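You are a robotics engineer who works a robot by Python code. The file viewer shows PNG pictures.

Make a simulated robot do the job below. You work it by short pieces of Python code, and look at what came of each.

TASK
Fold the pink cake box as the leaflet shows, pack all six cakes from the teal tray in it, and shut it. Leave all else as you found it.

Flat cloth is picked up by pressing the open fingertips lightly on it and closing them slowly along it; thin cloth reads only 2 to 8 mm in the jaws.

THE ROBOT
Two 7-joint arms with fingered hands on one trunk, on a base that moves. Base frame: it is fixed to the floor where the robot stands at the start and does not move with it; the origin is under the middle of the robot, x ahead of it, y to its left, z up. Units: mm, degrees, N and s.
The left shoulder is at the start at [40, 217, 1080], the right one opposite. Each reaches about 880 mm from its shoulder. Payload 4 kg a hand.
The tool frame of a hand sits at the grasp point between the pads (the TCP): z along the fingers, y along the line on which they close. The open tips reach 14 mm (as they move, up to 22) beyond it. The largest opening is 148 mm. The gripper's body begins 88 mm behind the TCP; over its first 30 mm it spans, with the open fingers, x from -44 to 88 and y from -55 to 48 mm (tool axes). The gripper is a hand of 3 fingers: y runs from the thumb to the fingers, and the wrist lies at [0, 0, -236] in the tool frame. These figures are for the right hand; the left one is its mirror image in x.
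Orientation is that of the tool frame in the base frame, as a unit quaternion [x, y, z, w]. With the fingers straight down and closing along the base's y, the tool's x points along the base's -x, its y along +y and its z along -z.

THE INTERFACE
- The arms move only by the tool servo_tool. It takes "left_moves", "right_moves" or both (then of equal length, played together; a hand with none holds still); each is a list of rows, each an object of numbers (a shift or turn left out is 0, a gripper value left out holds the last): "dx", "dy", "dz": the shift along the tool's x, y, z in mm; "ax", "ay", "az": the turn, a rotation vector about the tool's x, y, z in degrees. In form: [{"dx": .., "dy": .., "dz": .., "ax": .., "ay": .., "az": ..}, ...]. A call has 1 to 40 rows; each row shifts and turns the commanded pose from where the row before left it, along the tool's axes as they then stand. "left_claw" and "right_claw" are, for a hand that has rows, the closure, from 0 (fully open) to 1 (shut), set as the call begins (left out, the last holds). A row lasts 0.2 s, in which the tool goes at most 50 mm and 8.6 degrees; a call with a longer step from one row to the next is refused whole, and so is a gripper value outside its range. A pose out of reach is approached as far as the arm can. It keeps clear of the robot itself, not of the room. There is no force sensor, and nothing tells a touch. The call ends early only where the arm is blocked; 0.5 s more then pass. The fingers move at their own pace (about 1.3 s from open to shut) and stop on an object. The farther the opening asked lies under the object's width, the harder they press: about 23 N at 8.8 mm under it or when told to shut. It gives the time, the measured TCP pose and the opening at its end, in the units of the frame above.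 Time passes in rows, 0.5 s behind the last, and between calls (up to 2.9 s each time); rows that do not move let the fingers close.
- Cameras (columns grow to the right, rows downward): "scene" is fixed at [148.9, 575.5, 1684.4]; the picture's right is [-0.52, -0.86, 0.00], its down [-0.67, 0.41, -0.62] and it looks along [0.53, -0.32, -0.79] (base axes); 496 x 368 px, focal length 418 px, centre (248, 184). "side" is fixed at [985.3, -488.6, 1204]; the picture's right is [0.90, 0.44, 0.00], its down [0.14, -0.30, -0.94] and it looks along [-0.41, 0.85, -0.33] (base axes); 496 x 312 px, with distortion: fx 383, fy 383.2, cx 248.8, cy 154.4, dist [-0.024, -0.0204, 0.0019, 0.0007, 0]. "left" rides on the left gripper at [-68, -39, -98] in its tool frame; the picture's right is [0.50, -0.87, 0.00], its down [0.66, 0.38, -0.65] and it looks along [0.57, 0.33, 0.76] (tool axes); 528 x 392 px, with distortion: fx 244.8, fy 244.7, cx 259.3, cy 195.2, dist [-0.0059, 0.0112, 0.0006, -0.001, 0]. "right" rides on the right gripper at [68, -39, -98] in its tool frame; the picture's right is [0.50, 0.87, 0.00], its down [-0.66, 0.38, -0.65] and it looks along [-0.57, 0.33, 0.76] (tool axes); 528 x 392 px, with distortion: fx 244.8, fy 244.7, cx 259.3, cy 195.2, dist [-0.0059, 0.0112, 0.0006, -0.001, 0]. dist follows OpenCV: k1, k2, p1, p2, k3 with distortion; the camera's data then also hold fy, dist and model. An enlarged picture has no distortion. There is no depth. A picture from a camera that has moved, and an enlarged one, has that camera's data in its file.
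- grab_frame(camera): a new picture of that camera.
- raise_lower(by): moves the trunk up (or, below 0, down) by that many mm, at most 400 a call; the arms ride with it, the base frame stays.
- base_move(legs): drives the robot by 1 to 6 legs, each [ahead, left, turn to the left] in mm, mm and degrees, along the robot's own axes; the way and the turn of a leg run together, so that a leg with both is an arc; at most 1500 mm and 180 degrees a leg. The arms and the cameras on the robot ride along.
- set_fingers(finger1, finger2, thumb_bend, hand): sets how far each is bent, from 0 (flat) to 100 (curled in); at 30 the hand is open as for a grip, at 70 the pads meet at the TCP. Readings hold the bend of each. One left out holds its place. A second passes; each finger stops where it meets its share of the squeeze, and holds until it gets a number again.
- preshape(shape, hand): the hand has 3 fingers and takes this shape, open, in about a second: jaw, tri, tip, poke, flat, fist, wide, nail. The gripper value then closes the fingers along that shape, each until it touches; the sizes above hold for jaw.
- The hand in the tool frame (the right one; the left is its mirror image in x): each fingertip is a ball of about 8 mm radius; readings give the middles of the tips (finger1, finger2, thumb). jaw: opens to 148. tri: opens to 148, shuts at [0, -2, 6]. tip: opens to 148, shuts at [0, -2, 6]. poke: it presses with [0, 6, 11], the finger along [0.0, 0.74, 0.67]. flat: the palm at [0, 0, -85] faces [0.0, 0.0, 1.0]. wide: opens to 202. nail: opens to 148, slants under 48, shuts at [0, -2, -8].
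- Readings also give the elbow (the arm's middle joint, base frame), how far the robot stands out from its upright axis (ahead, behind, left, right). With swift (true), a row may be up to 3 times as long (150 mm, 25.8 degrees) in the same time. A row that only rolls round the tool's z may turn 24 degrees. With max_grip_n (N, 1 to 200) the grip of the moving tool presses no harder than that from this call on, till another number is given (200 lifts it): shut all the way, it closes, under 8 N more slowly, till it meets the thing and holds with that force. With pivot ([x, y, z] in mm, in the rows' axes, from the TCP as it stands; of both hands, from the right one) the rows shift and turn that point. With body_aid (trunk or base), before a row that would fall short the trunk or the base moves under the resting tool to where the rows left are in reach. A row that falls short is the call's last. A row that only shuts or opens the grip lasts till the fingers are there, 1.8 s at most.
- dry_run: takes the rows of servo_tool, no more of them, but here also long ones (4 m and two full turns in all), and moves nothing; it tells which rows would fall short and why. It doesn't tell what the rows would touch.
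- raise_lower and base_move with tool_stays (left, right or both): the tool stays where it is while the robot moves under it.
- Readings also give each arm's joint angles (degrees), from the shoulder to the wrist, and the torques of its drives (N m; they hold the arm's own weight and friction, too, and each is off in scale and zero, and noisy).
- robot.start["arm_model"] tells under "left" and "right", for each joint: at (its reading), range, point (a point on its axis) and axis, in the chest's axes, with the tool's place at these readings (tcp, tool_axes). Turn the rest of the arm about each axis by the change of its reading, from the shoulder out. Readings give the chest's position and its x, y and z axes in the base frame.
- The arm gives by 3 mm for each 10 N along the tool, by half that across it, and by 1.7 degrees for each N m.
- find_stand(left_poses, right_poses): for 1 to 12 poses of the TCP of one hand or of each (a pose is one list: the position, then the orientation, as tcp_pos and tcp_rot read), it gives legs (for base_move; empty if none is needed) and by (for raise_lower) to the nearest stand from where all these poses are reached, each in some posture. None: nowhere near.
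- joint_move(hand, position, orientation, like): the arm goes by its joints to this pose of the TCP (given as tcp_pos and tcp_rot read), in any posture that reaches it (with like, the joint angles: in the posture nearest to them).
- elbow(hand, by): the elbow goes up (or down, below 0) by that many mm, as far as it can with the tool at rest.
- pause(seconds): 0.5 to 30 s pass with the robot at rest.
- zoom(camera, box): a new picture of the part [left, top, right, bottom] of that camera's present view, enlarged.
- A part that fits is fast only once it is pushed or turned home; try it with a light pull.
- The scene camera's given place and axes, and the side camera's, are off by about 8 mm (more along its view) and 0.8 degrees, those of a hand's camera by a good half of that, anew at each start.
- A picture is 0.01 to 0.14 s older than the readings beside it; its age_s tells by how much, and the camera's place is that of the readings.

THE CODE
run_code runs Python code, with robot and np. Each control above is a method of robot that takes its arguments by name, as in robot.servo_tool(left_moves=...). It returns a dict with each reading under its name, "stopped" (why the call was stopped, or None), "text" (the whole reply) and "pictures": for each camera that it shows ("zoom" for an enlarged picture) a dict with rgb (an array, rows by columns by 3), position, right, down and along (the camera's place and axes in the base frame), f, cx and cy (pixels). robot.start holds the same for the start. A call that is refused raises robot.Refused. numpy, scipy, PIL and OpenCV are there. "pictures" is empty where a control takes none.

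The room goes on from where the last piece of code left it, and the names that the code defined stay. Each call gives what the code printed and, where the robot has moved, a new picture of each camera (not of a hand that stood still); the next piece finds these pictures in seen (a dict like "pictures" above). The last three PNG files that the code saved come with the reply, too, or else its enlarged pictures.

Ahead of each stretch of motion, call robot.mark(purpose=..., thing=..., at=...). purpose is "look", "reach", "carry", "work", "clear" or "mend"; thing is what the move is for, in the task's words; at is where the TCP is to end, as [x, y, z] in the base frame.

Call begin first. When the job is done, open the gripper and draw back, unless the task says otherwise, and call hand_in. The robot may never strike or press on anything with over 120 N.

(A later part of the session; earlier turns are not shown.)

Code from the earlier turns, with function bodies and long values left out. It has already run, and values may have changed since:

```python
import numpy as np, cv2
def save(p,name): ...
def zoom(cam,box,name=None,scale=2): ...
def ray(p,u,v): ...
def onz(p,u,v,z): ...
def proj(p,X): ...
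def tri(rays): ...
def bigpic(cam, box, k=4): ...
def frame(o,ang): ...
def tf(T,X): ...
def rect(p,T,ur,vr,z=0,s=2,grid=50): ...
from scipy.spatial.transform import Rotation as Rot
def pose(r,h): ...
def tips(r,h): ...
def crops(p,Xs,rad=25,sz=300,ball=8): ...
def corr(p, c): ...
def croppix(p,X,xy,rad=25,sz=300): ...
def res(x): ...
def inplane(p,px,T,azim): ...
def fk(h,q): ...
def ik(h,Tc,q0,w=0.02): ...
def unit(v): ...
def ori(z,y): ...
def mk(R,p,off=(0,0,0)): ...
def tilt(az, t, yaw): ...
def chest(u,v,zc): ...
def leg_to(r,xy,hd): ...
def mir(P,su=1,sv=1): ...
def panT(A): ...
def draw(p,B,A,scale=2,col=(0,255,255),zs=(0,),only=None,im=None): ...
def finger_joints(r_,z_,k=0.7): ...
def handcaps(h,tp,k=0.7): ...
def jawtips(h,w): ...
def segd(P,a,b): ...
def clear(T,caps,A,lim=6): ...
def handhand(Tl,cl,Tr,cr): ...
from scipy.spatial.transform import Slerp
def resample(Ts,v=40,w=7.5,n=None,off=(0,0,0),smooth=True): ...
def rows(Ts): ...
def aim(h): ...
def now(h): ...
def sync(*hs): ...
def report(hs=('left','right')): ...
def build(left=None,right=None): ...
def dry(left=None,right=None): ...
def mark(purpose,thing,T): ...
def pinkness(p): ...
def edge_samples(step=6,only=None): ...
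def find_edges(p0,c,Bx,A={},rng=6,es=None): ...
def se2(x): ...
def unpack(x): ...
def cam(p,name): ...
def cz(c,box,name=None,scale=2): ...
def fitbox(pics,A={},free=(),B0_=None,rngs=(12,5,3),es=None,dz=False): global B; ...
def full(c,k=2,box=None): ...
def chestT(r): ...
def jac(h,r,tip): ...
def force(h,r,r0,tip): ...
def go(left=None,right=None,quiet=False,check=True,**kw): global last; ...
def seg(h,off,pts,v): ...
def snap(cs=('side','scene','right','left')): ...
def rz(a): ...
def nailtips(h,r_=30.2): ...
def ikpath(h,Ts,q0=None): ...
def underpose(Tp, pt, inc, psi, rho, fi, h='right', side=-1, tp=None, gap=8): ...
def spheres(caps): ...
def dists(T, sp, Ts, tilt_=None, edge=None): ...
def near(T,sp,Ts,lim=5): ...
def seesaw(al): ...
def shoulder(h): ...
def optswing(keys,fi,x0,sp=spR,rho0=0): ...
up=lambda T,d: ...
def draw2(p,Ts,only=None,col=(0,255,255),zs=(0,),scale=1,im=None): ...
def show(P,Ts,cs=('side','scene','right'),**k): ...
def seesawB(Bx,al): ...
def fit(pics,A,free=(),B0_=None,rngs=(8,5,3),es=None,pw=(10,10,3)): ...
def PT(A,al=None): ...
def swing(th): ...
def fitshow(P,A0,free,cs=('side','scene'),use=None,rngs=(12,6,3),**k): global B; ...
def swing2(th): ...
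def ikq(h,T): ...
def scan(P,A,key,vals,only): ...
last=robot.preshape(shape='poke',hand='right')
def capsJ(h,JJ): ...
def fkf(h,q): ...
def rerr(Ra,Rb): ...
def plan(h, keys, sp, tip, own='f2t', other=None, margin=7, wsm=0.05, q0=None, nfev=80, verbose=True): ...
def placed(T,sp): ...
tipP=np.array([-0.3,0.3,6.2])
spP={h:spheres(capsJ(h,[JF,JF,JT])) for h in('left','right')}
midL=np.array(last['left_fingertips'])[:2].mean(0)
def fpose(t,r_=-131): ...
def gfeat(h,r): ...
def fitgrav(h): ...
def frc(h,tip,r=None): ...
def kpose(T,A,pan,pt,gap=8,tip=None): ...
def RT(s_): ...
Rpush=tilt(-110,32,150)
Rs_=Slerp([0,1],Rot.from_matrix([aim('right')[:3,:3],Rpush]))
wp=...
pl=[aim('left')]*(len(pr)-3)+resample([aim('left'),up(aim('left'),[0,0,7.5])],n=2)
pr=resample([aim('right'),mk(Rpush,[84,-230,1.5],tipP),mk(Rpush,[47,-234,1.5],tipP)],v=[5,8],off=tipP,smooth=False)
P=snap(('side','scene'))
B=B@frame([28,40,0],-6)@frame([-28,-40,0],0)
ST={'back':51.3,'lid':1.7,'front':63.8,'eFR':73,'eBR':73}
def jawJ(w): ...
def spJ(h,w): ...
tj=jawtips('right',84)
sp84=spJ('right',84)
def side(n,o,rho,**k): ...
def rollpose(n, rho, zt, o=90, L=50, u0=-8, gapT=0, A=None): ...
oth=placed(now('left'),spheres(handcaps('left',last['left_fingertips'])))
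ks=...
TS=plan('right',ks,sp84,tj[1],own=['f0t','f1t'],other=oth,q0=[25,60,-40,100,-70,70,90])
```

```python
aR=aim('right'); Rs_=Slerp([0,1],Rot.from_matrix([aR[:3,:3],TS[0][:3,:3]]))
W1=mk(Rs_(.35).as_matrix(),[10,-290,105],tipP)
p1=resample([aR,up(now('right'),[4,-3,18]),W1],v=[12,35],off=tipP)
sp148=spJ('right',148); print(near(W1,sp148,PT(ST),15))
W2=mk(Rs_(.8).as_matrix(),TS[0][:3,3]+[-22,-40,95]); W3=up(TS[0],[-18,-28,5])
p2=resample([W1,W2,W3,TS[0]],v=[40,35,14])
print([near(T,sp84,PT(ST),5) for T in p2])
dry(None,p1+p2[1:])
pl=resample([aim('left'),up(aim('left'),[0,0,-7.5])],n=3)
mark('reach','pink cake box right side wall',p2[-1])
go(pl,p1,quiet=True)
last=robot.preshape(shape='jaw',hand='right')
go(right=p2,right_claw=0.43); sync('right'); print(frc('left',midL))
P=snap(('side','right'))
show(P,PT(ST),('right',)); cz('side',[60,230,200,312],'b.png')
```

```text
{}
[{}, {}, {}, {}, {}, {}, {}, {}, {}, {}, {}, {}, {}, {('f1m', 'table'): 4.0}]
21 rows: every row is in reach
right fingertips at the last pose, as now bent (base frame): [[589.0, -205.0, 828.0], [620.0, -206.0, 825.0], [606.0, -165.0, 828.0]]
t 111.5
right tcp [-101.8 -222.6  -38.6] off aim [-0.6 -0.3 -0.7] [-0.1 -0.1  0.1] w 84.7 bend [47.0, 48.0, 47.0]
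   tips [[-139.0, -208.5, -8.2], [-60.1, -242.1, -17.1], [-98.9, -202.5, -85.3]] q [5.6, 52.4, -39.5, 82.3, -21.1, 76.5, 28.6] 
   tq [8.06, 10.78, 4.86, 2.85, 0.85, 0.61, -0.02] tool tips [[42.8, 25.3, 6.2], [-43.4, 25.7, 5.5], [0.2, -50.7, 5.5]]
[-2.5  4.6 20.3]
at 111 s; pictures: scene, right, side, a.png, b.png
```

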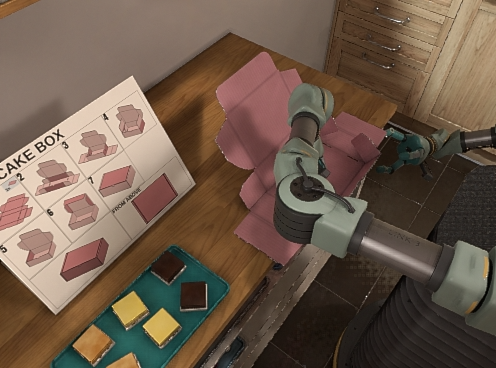

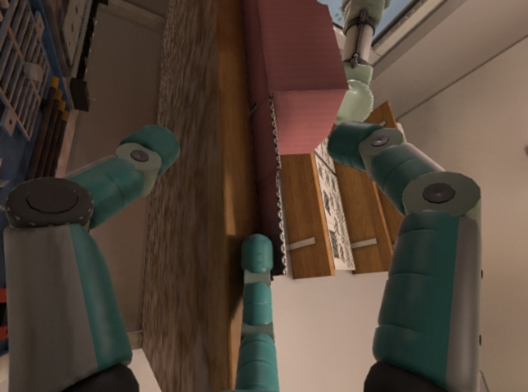

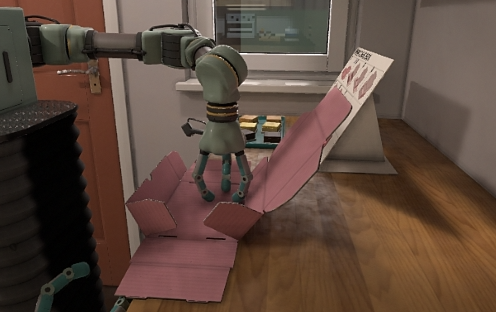

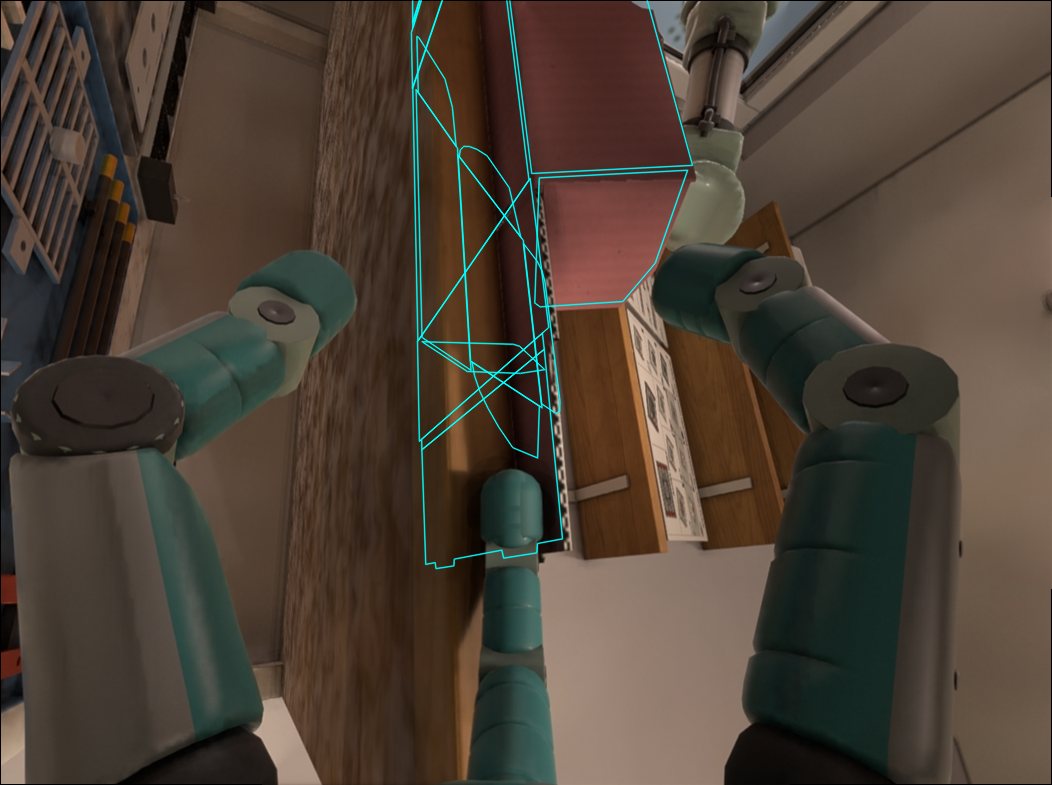

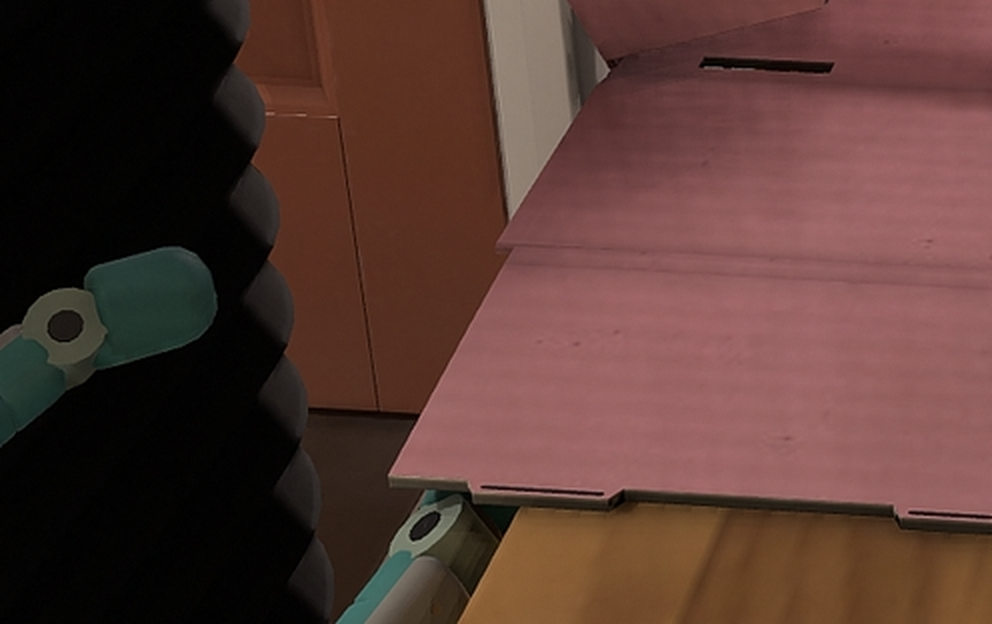

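```python
print(ST)
print(np.round(aim('right'),2)); print(np.round(aim('left'),2))
for T in TS: print(np.round(T[:3,3],1), np.round(T[:3,2],2), np.round(T[:3,1],2))
print(tj)
```

```text
{'back': 51.3, 'lid': 1.7, 'front': 63.8, 'eFR': 73, 'eBR': 73}
[[  -0.92   -0.02    0.39 -101.75]
 [   0.38   -0.3     0.87 -222.62]
 [   0.1     0.95    0.28  -38.58]
 [   0.      0.      0.      1.  ]]
[[ 1.    0.02  0.   30.59]
 [ 0.02 -1.   -0.   40.14]
 [ 0.    0.   -1.    3.  ]
 [ 0.    0.    0.    1.  ]]
[-101.2 -222.3  -37.9] [0.4  0.87 0.28] [-0.02 -0.3   0.95]
[-105.5 -229.2    7.9] [0.25 0.94 0.24] [ 0.14 -0.28  0.95]
[-104.6 -223.7   37.7] [0.17 0.98 0.03] [ 0.08 -0.04  1.  ]
[ -89.8 -204.9   66.5] [ 0.12  0.99 -0.07] [0.04 0.07 1.  ]
[ -43.7 -181.9   84.6] [ 0.05  0.99 -0.09] [0.01 0.09 1.  ]
[  -8.4 -154.6   96.6] [ 0.    0.99 -0.13] [0.   0.13 0.99]
[[ 43.3  25.    6. ]
 [-43.3  25.    6. ]
 [  0.  -50.    6. ]]
at 111 s; pictures: none, as the robot has not moved
```

```python
P=snap(('side','scene','right','left'))
show(P,PT(ST),('side','scene','right'))
```

```text
at 111 s; pictures: a.png, b.png, c.png
```

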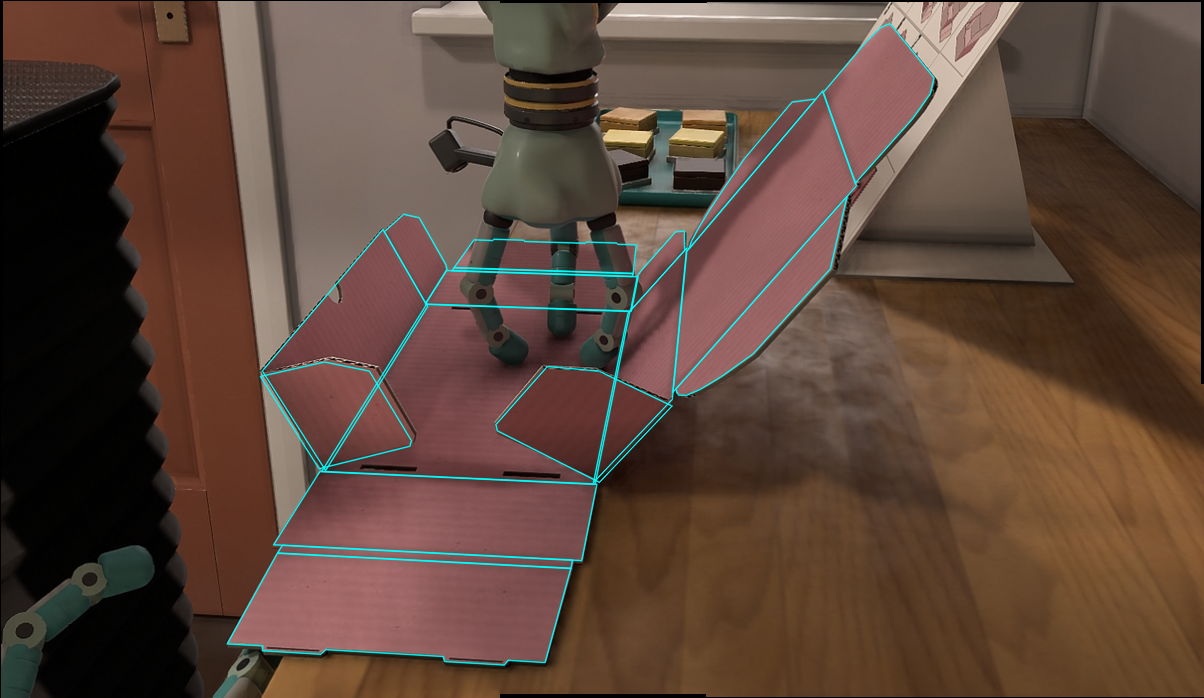

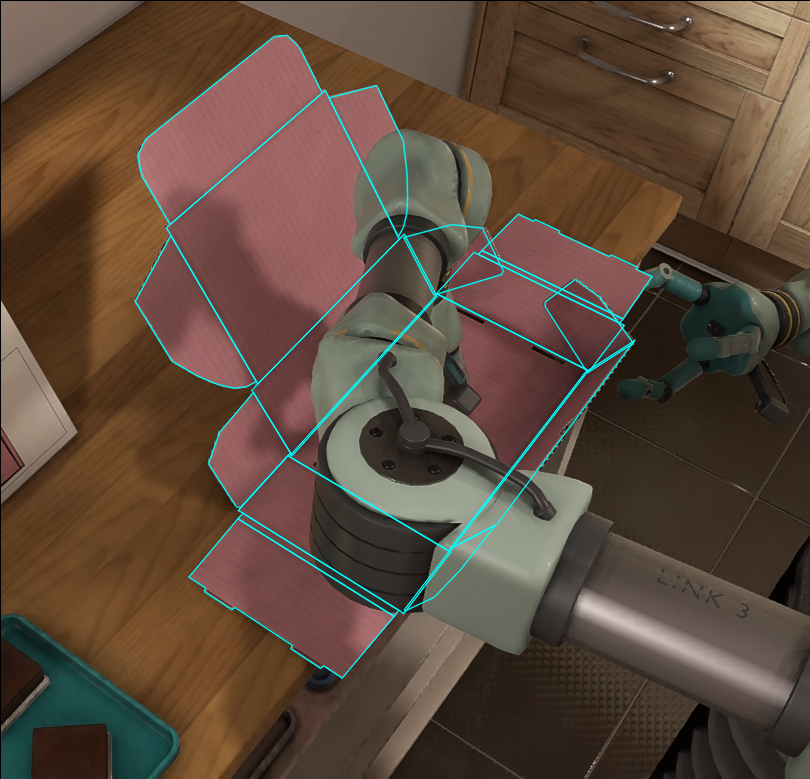

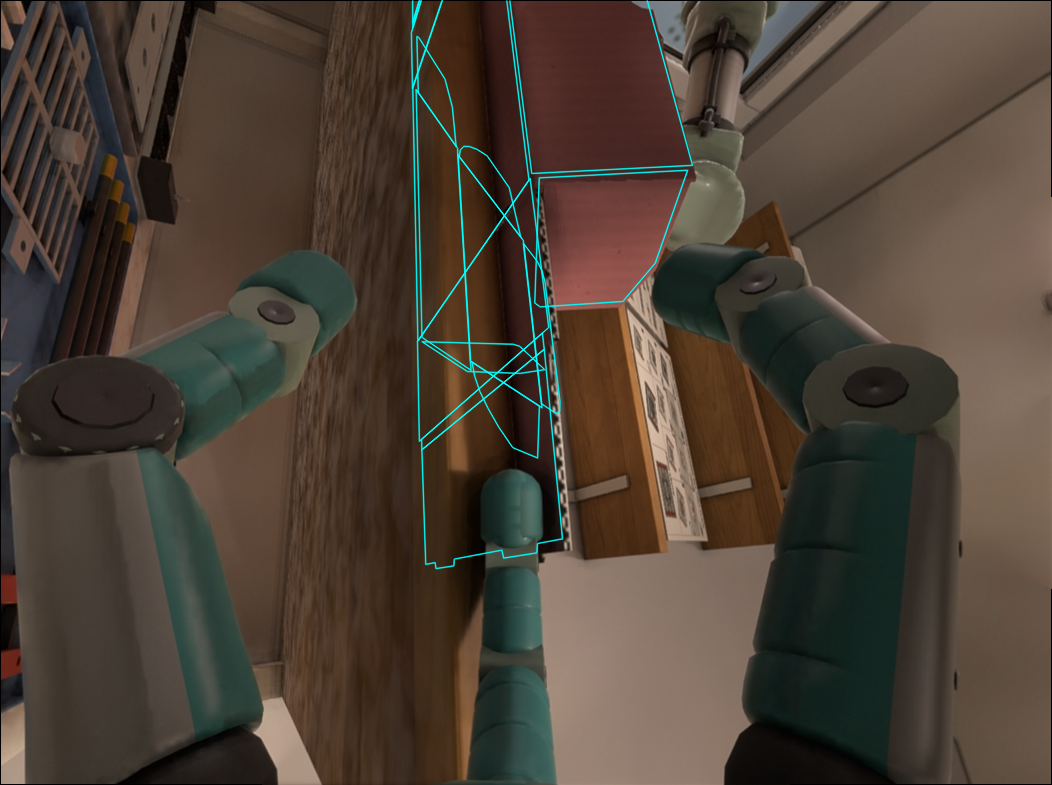

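```python
path=resample([aim('right')]+TS[1:],v=18,off=tj[1])
print(len(path)); print(ikpath('right',path)[::3])
mark('work','cake box: raise the right side wall',TS[-1])
go(right=path)
P=snap(('side','scene','right','left'))
A=fitshow(P,side('R',75,0),['oR','sR','iR','front','back','eFR','eBR'],cs=('side','scene','right'),use=('side','scene'))
print(A, frc('right',tj[1]))
```

```text
14
[[  6.  52. -40.  81. -22.  77.  29.   0.]
 [ 15.  61. -45.  87. -27.  78.  44.   0.]
 [ 25.  67. -47.  97. -35.  68.  57.   0.]
 [ 37.  62. -50.  94. -44.  71.  65.   0.]
 [ 47.  55. -54.  86. -51.  76.  69.   0.]]
t 114.7
right tcp [  -7.7 -155.8   95.5] off aim [ 0.6 -1.1 -1.1] [-0.2 -0.1  0.1] w 87.5 bend [45.0, 47.0, 47.0]
   tips [[-56.9, -146.5, 118.5], [36.5, -147.5, 119.6], [-8.6, -157.5, 45.6]] q [50.4, 52.9, -55.6, 84.7, -52.4, 76.9, 70.5] 
   tq [16.36, 5.92, 7.86, 0.91, 1.17, -0.37, 0.09] tool tips [[49.2, 24.0, 6.2], [-44.2, 25.0, 4.8], [0.8, -49.7, 5.1]]
box on table [-98.6   4.4] 5.04 [(61, 0.57), (164, 0.3)] {'back': 51.4, 'lid': 1.7, 'front': 56.6, 'eFR': 89.9, 'eBR': 63.5, 'oR': 78.4, 'sR': 7.5, 'iR': 10.6}
{'back': 51.4, 'lid': 1.7, 'front': 56.6, 'eFR': 89.9, 'eBR': 63.5, 'oR': 78.4, 'sR': 7.5, 'iR': 10.6} [-5.  -0.9 -1.1]
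at 115 s; pictures: scene, right, left, side, a.png, b.png, c.png
```

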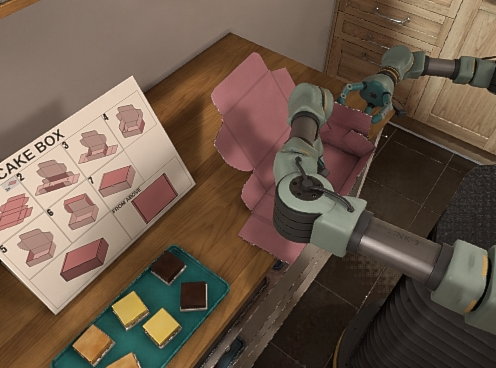

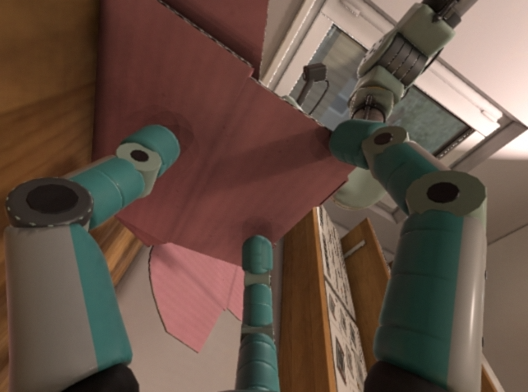

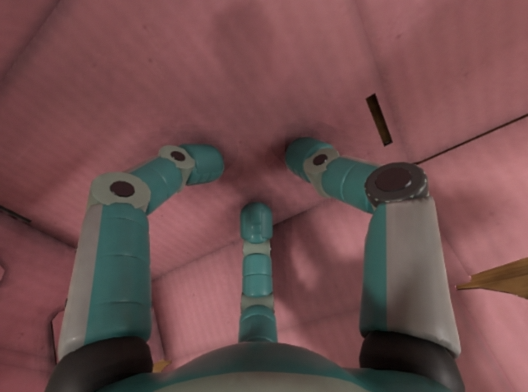

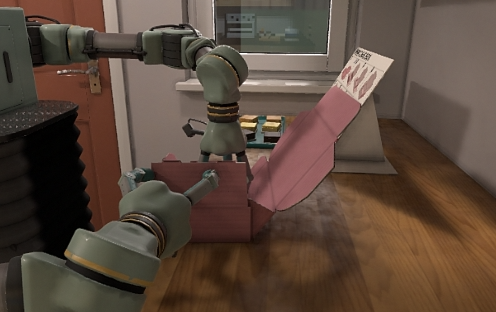

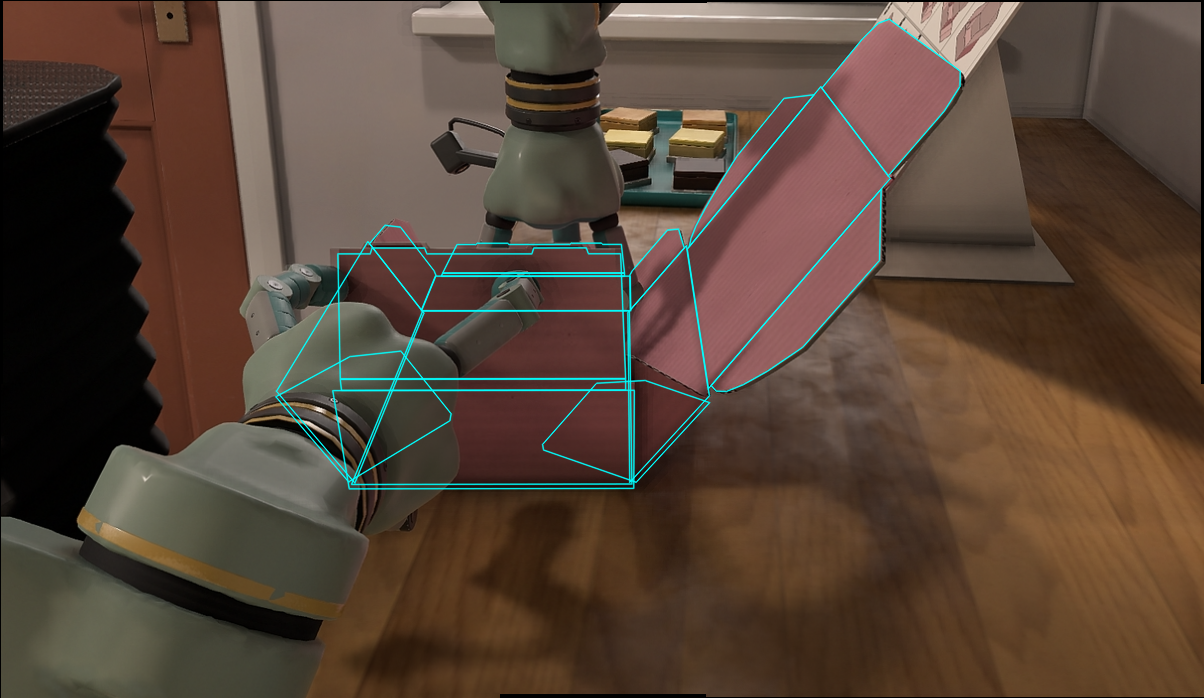

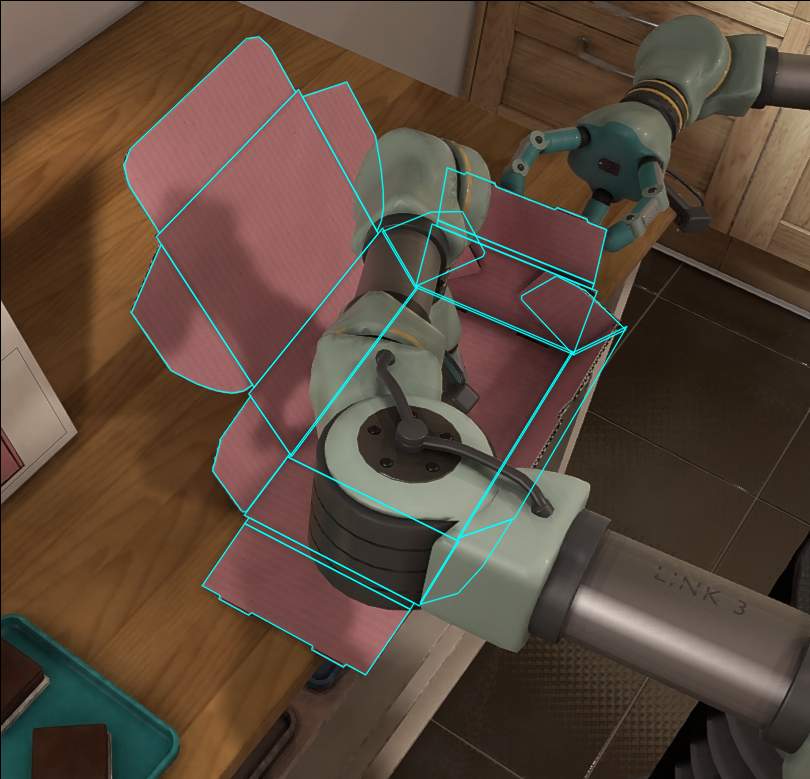

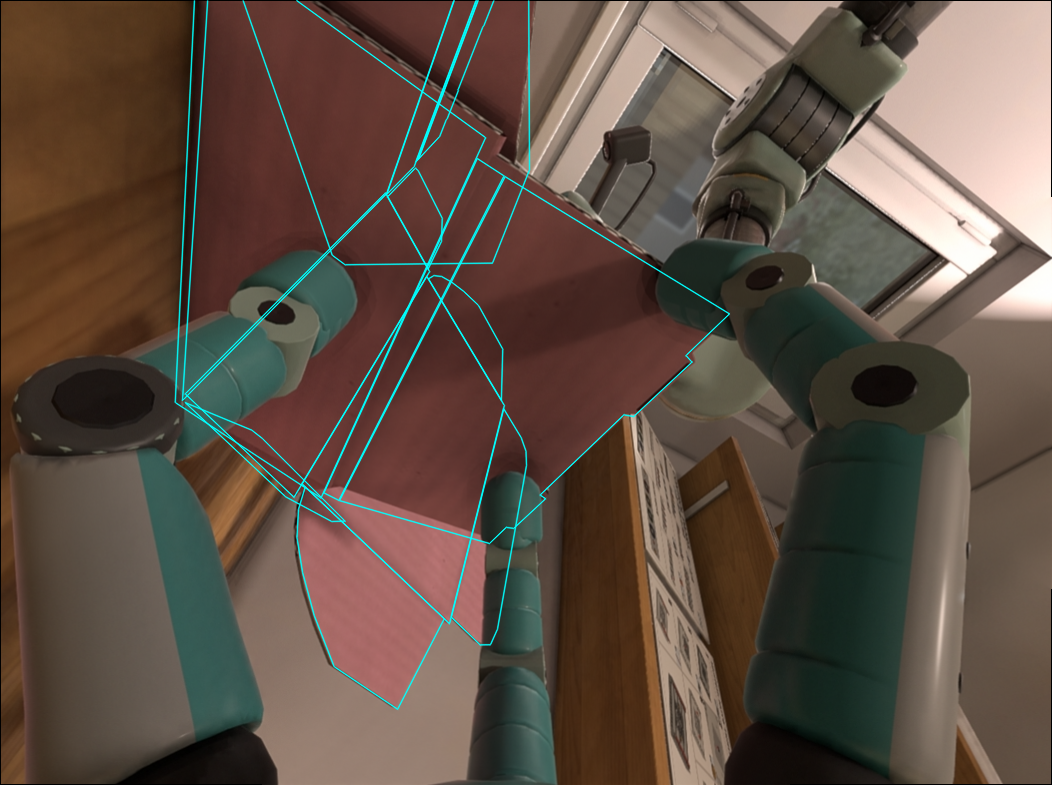

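```python
A0=dict(A); A0.update(front=68,eFR=85,eBR=80,oR=78,sR=2,iR=2)
A=fitshow(P,A0,['oR','sR','iR','front','back','eFR','eBR'],cs=('side','scene','right'),use=('side','scene','right'),rngs=(8,5,3))
print(A)
report()
print(frc('left',[0,0,6]))
```

```text
box on table [-98.6   4.4] 5.06 [(62, 0.59), (168, 0.37), (33, 0.42)] {'back': 51.4, 'lid': 1.7, 'front': 63.7, 'eFR': 83.5, 'eBR': 80.0, 'oR': 76.7, 'sR': 9.3, 'iR': 11.8}
{'back': 51.4, 'lid': 1.7, 'front': 63.7, 'eFR': 83.5, 'eBR': 80.0, 'oR': 76.7, 'sR': 9.3, 'iR': 11.8}
left tcp [27.  42.4 13.9] off aim [ 2.6 -1.  10.9] [-0.7 -0.4  0.2] w 39.1 bend [60.0, 59.0, 60.0]
   tips [[4.4, 27.8, 8.1], [51.0, 27.1, 8.5], [29.6, 69.0, 7.4]] q [88.5, 13.4, -94.5, 80.5, -122.3, 101.3, 127.1] 
   tq [8.79, -0.47, 1.67, 0.22, 0.67, 0.66, 0.01] tool tips [[-21.7, 16.0, 5.8], [24.9, 13.6, 5.8], [0.8, -26.8, 6.2]]
right tcp [ -30.9 -148.4   95.5] off aim [ 0.5 -1.2 -1.1] [-0.2 -0.1  0.1] w 87.5 bend [45.0, 47.0, 47.0]
   tips [[-79.1, -134.8, 118.5], [13.8, -144.1, 119.6], [-31.9, -150.1, 45.6]] q [50.4, 52.9, -55.6, 84.7, -52.4, 76.9, 70.5] 
   tq [16.36, 5.92, 7.86, 0.91, 1.17, -0.37, 0.09] tool tips [[49.2, 24.0, 6.2], [-44.2, 25.0, 4.8], [0.8, -49.7, 5.1]]
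[ 3.   0.2 18.8]
at 115 s; pictures: a.png, b.png, c.png
```

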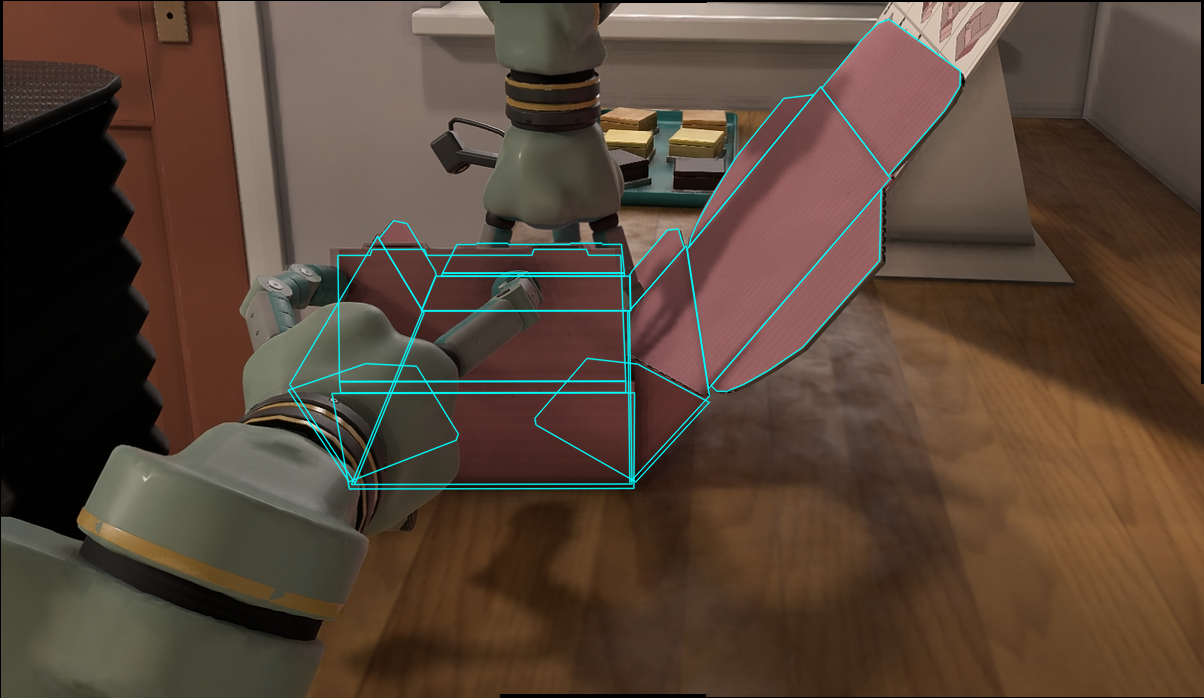

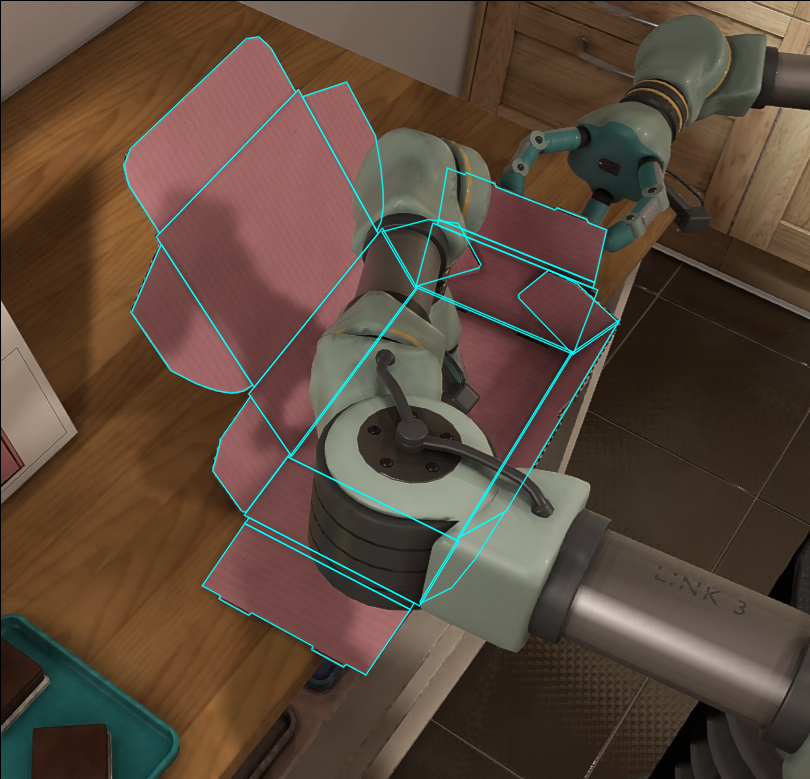

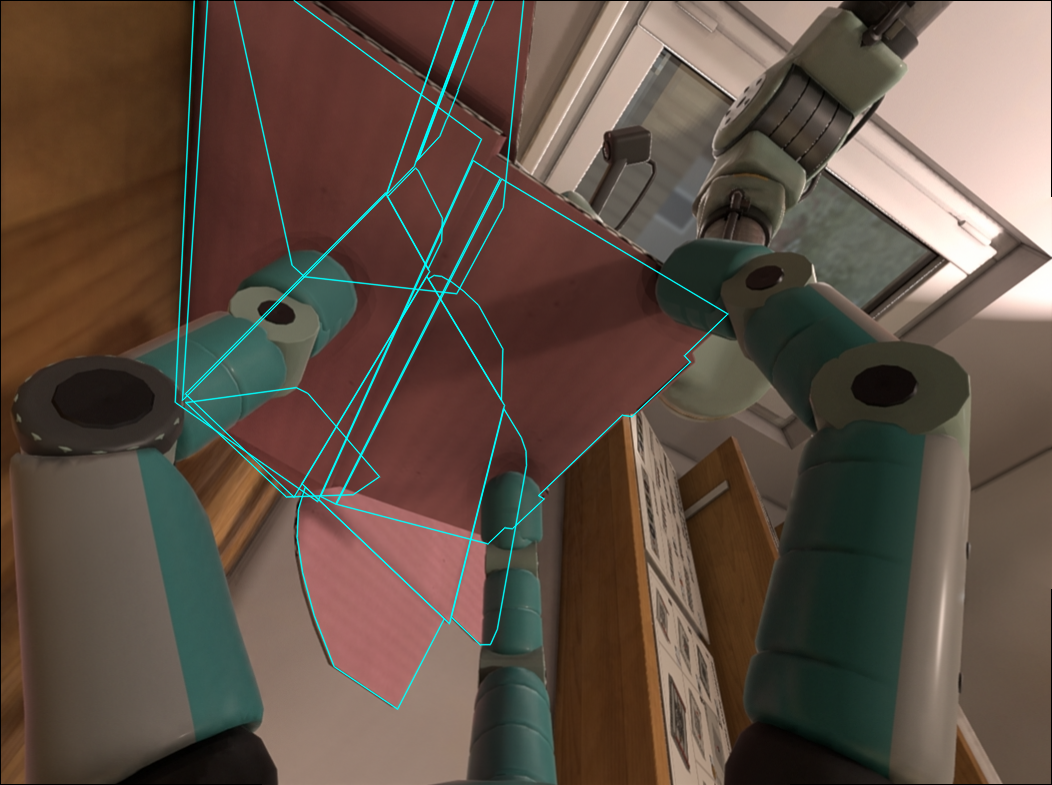

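```python
T0=aim('right')
Rb=TS[-1][:3,:3]
f2=tf(T0,tj[1]); print(f2)
T1=mk(rz(6)@Rb,[14,-144,120],tj[1]); T2=mk(rz(5)@Rb,[36,-141,120],tj[1])
T3,w3=rollpose('R',14,48,gapT=4,u0=-5)
for T in (T0,T1,T2,T3): print(tf(T,tj).round(1).tolist())
RP=[(14,48,4),(45,48,3),(90,48,1),(135,38,0),(160,27,0),(180,19,0)]
for rho,zt,g in RP:
    T,w=rollpose('R',rho,zt,gapT=g,u0=-5); print(rho,round(w),tf(T,jawtips('right',w)).round(0).tolist(),T[:3,2].round(2),near(T,spJ('right',w),panT(side('R',90,rho,front=84,back=84,eFR=90,eBR=90)),3))
print(ikpath('right',resample([T0,T1,T2]+[rollpose('R',r,z,gapT=g,u0=-5)[0] for r,z,g in RP],v=18))[::4])
```

```text
[  12.54 -141.81  120.46]
[[-73.7, -134.2, 120.7], [12.5, -141.8, 120.5], [-31.7, -147.9, 46.2]]
[[-72.1, -153.0, 120.2], [14.0, -144.0, 120.0], [-28.2, -158.5, 45.8]]
[[-50.3, -148.5, 120.2], [36.0, -141.0, 120.0], [-6.5, -154.7, 45.8]]
[[-48.3, -113.0, 122.9], [38.3, -113.0, 122.9], [-5.0, -129.6, 49.7]]
14 88 [[-50.0, -113.0, 124.0], [40.0, -113.0, 124.0], [-5.0, -130.0, 48.0]] [ 0.    0.98 -0.22] {('f0t', 'iR'): 0.0, ('f1t', 'iR'): 0.0}
45 90 [[-51.0, -85.0, 115.0], [41.0, -85.0, 115.0], [-5.0, -129.0, 48.0]] [ 0.    0.84 -0.55] {('f0t', 'iR'): 0.0, ('f1t', 'iR'): 0.0}
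90 81 [[-47.0, -62.0, 81.0], [37.0, -62.0, 81.0], [-5.0, -127.0, 48.0]] [ 0.    0.45 -0.89] {('f2t', 'oR'): 1.0, ('f0t', 'iR'): -0.0, ('f1t', 'iR'): -0.0}
135 61 [[-38.0, -68.0, 40.0], [28.0, -68.0, 40.0], [-5.0, -126.0, 38.0]] [ 0.    0.04 -1.  ] {('f2t', 'oR'): -0.0, ('f0t', 'iR'): -0.0, ('f1t', 'iR'): -0.0}
160 40 [[-29.0, -84.0, 24.0], [19.0, -84.0, 24.0], [-5.0, -126.0, 27.0]] [ 0.   -0.07 -1.  ] {('f2t', 'eFR'): 2.8, ('f2t', 'oR'): 0.0, ('f0t', 'iR'): -0.0, ('f1t', 'iR'): -0.0}
180 18 [[-20.0, -100.0, 16.0], [10.0, -100.0, 16.0], [-5.0, -126.0, 19.0]] [ 0.  -0.1 -1. ] {('f2t', 'eFR'): 2.6, ('f2t', 'oR'): 0.0, ('f0t', 'iR'): -0.0, ('f1t', 'iR'): -0.0}
[[  50.   53.  -56.   84.  -52.   77.   71.    0.]
 [  59.   45.  -61.   72.  -60.   90.   66.    0.]
 [  72.   46.  -71.   87.  -79.   80.   94.    0.]
 [  87.   37.  -86.   93. -102.   88.  113.    0.]
 [  95.   24. -102.   91. -117.   99.  121.    0.]]
at 115 s; pictures: none, as the robot has not moved
```

```python
path=resample([T0,T1,T2,T3],v=14,off=tj[1])
mark('work','cake box: bring the right side wall upright',T3)
go(right=path)
P=snap(('side','scene','right','left'))
A0=dict(A); A0.update(oR=90,sR=5,iR=5,eFR=90,eBR=90)
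A=fitshow(P,A0,['oR','sR','iR','front','back','eFR','eBR'],cs=('side','scene','right'),use=('side','scene'))
print(A, frc('right',[0,0,6]))
```

```text
t 117.9
right tcp [  -3.4 -123.7   99.3] off aim [ 1.6  0.7 -0.5] [0.  0.1 0. ] w 85.3 bend [47.0, 47.0, 47.0]
   tips [[-46.6, -112.1, 122.9], [40.6, -112.8, 122.0], [-4.1, -129.4, 47.8]] q [58.7, 46.5, -60.1, 77.5, -60.0, 83.7, 71.6] 
   tq [16.65, 3.7, 6.22, 1.98, 1.14, 0.23, -0.07] tool tips [[43.2, 25.5, 6.2], [-44.0, 24.6, 5.7], [0.7, -51.5, 5.9]]
box on table [-97.6   4.3] 5.78 [(62, 0.76), (168, 0.34)] {'back': 51.4, 'lid': 1.7, 'front': 63.7, 'eFR': 96.9, 'eBR': 95.8, 'oR': 89.1, 'sR': 6.1, 'iR': 14.4}
{'back': 51.4, 'lid': 1.7, 'front': 63.7, 'eFR': 96.9, 'eBR': 95.8, 'oR': 89.1, 'sR': 6.1, 'iR': 14.4} [-0.6 -1.9  0.2]
at 118 s; pictures: scene, right, side, a.png, b.png, c.png
```

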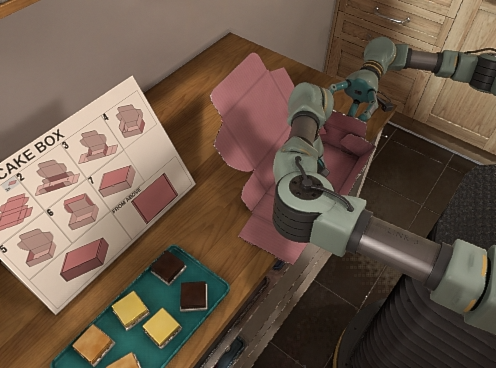

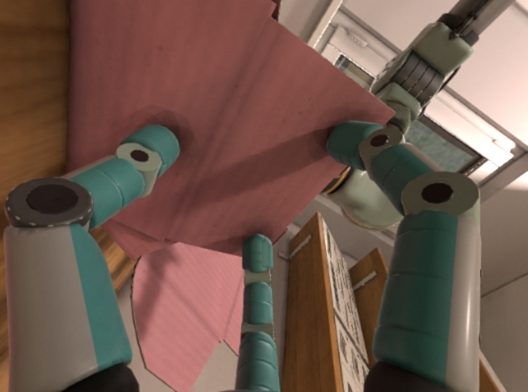

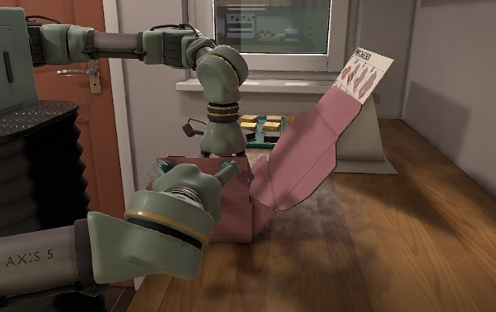

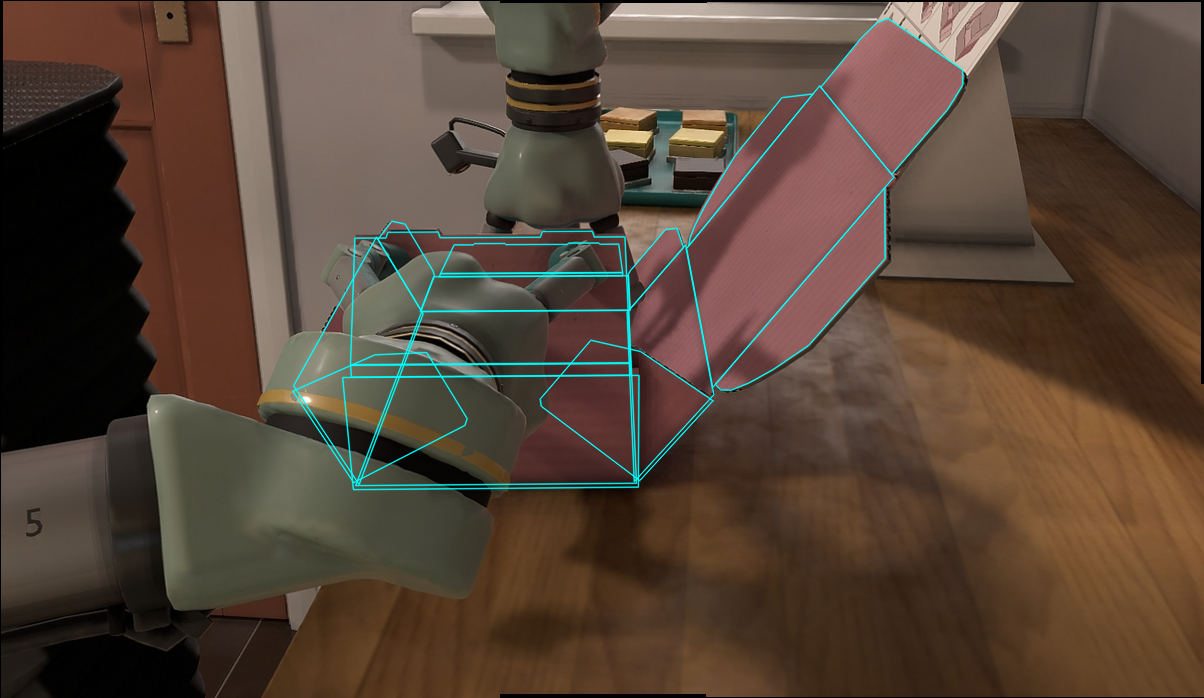

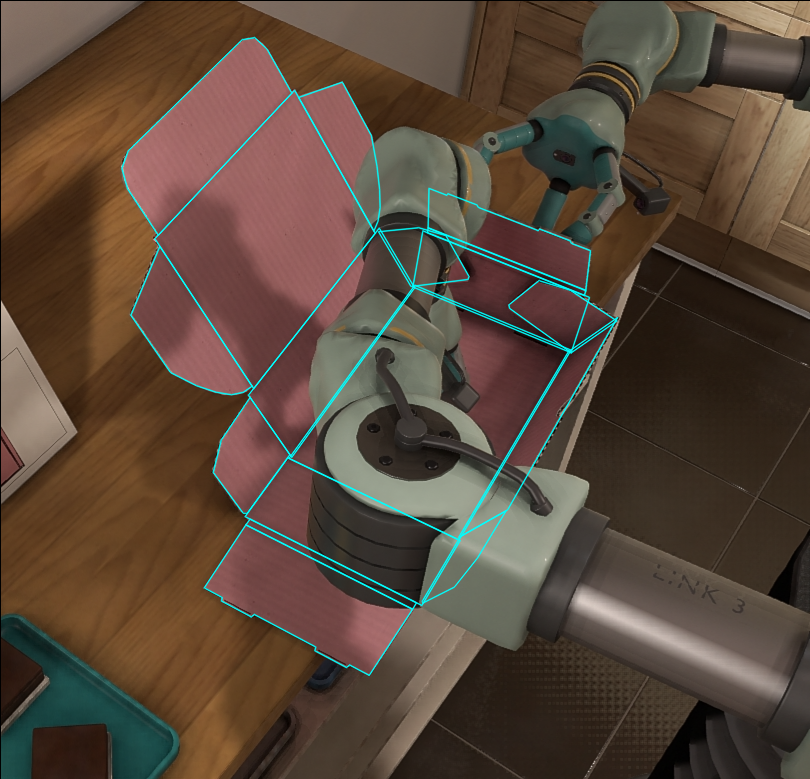

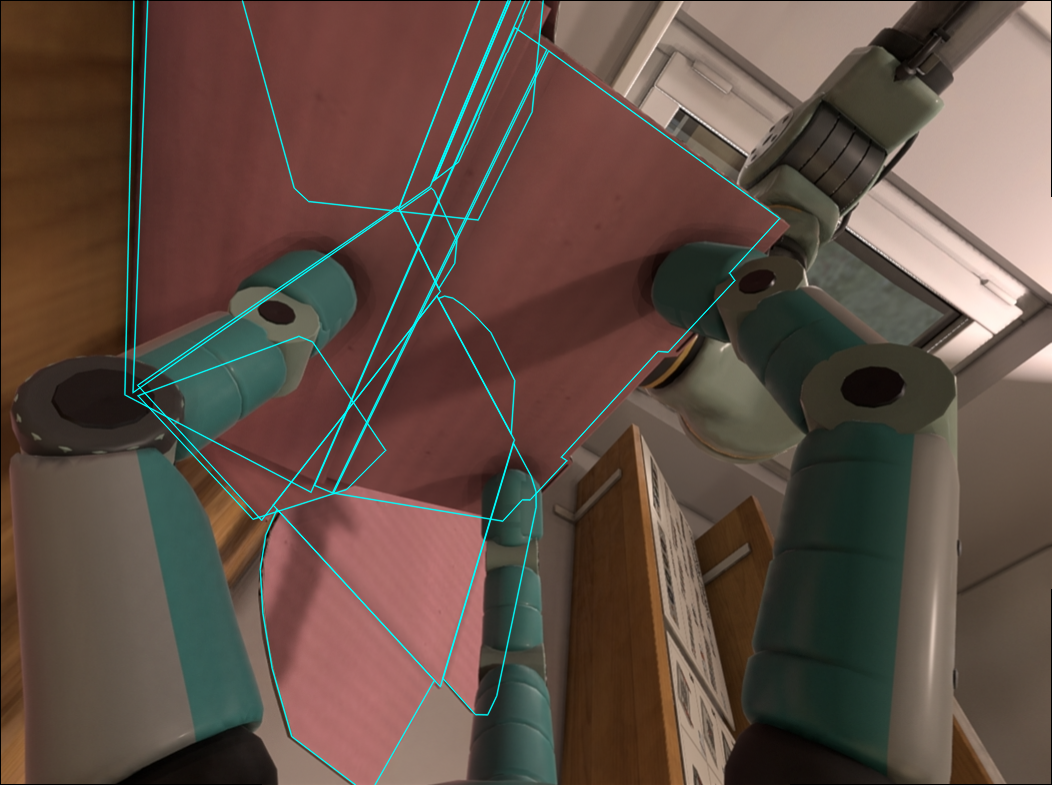

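```python
Ts=[rollpose('R',r,z,gapT=g,u0=-5)[0] for r,z,g in [(30,48,4),(45,48,3),(68,48,2),(90,48,1)]]
print([round(rollpose('R',r,z,gapT=g,u0=-5)[1]) for r,z,g in [(30,48,4),(45,48,3),(68,48,2),(90,48,1)]])
path=resample([aim('right')]+Ts,v=12,w=5,off=[0,25,6]); print(len(path))
mark('work','cake box: roll the right inner wall over the ears',Ts[-1])
go(right=path)
P=snap(('side','scene','right','left'))
A0=dict(A); A0.update(oR=92,sR=40,iR=48,eFR=92,eBR=92,front=70,back=60)
A=fitshow(P,A0,['oR','sR','iR','front','back','eFR','eBR'],cs=('side','scene','right'),use=('side','scene'))
print(A, frc('right',[0,0,6]))
```

```text
[90, 90, 87, 81]
12
t 120.8
right tcp [ -3.8 -83.4  78.8] off aim [1.2 2.9 3.7] [ 0.3  0.1 -0.3] w 85.4 bend [47.0, 47.0, 47.0]
   tips [[-48.5, -57.1, 85.0], [40.4, -57.8, 85.9], [-4.8, -126.7, 50.3]] q [87.1, 38.0, -84.9, 92.8, -99.6, 87.1, 111.6] 
   tq [16.67, 0.53, 4.4, 0.4, 0.0, 0.37, -0.11] tool tips [[44.8, 26.0, 6.3], [-44.1, 26.2, 5.3], [0.7, -51.5, 5.9]]
box on table [-97.    4.3] 5.89 [(72, 0.67), (143, 0.35)] {'back': 53.3, 'lid': 1.7, 'front': 68.1, 'eFR': 98.5, 'eBR': 90.9, 'oR': 94.3, 'sR': 43.0, 'iR': 46.4}
{'back': 53.3, 'lid': 1.7, 'front': 68.1, 'eFR': 98.5, 'eBR': 90.9, 'oR': 94.3, 'sR': 43.0, 'iR': 46.4} [0.8 0.4 5. ]
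at 121 s; pictures: scene, right, side, a.png, b.png, c.png
```

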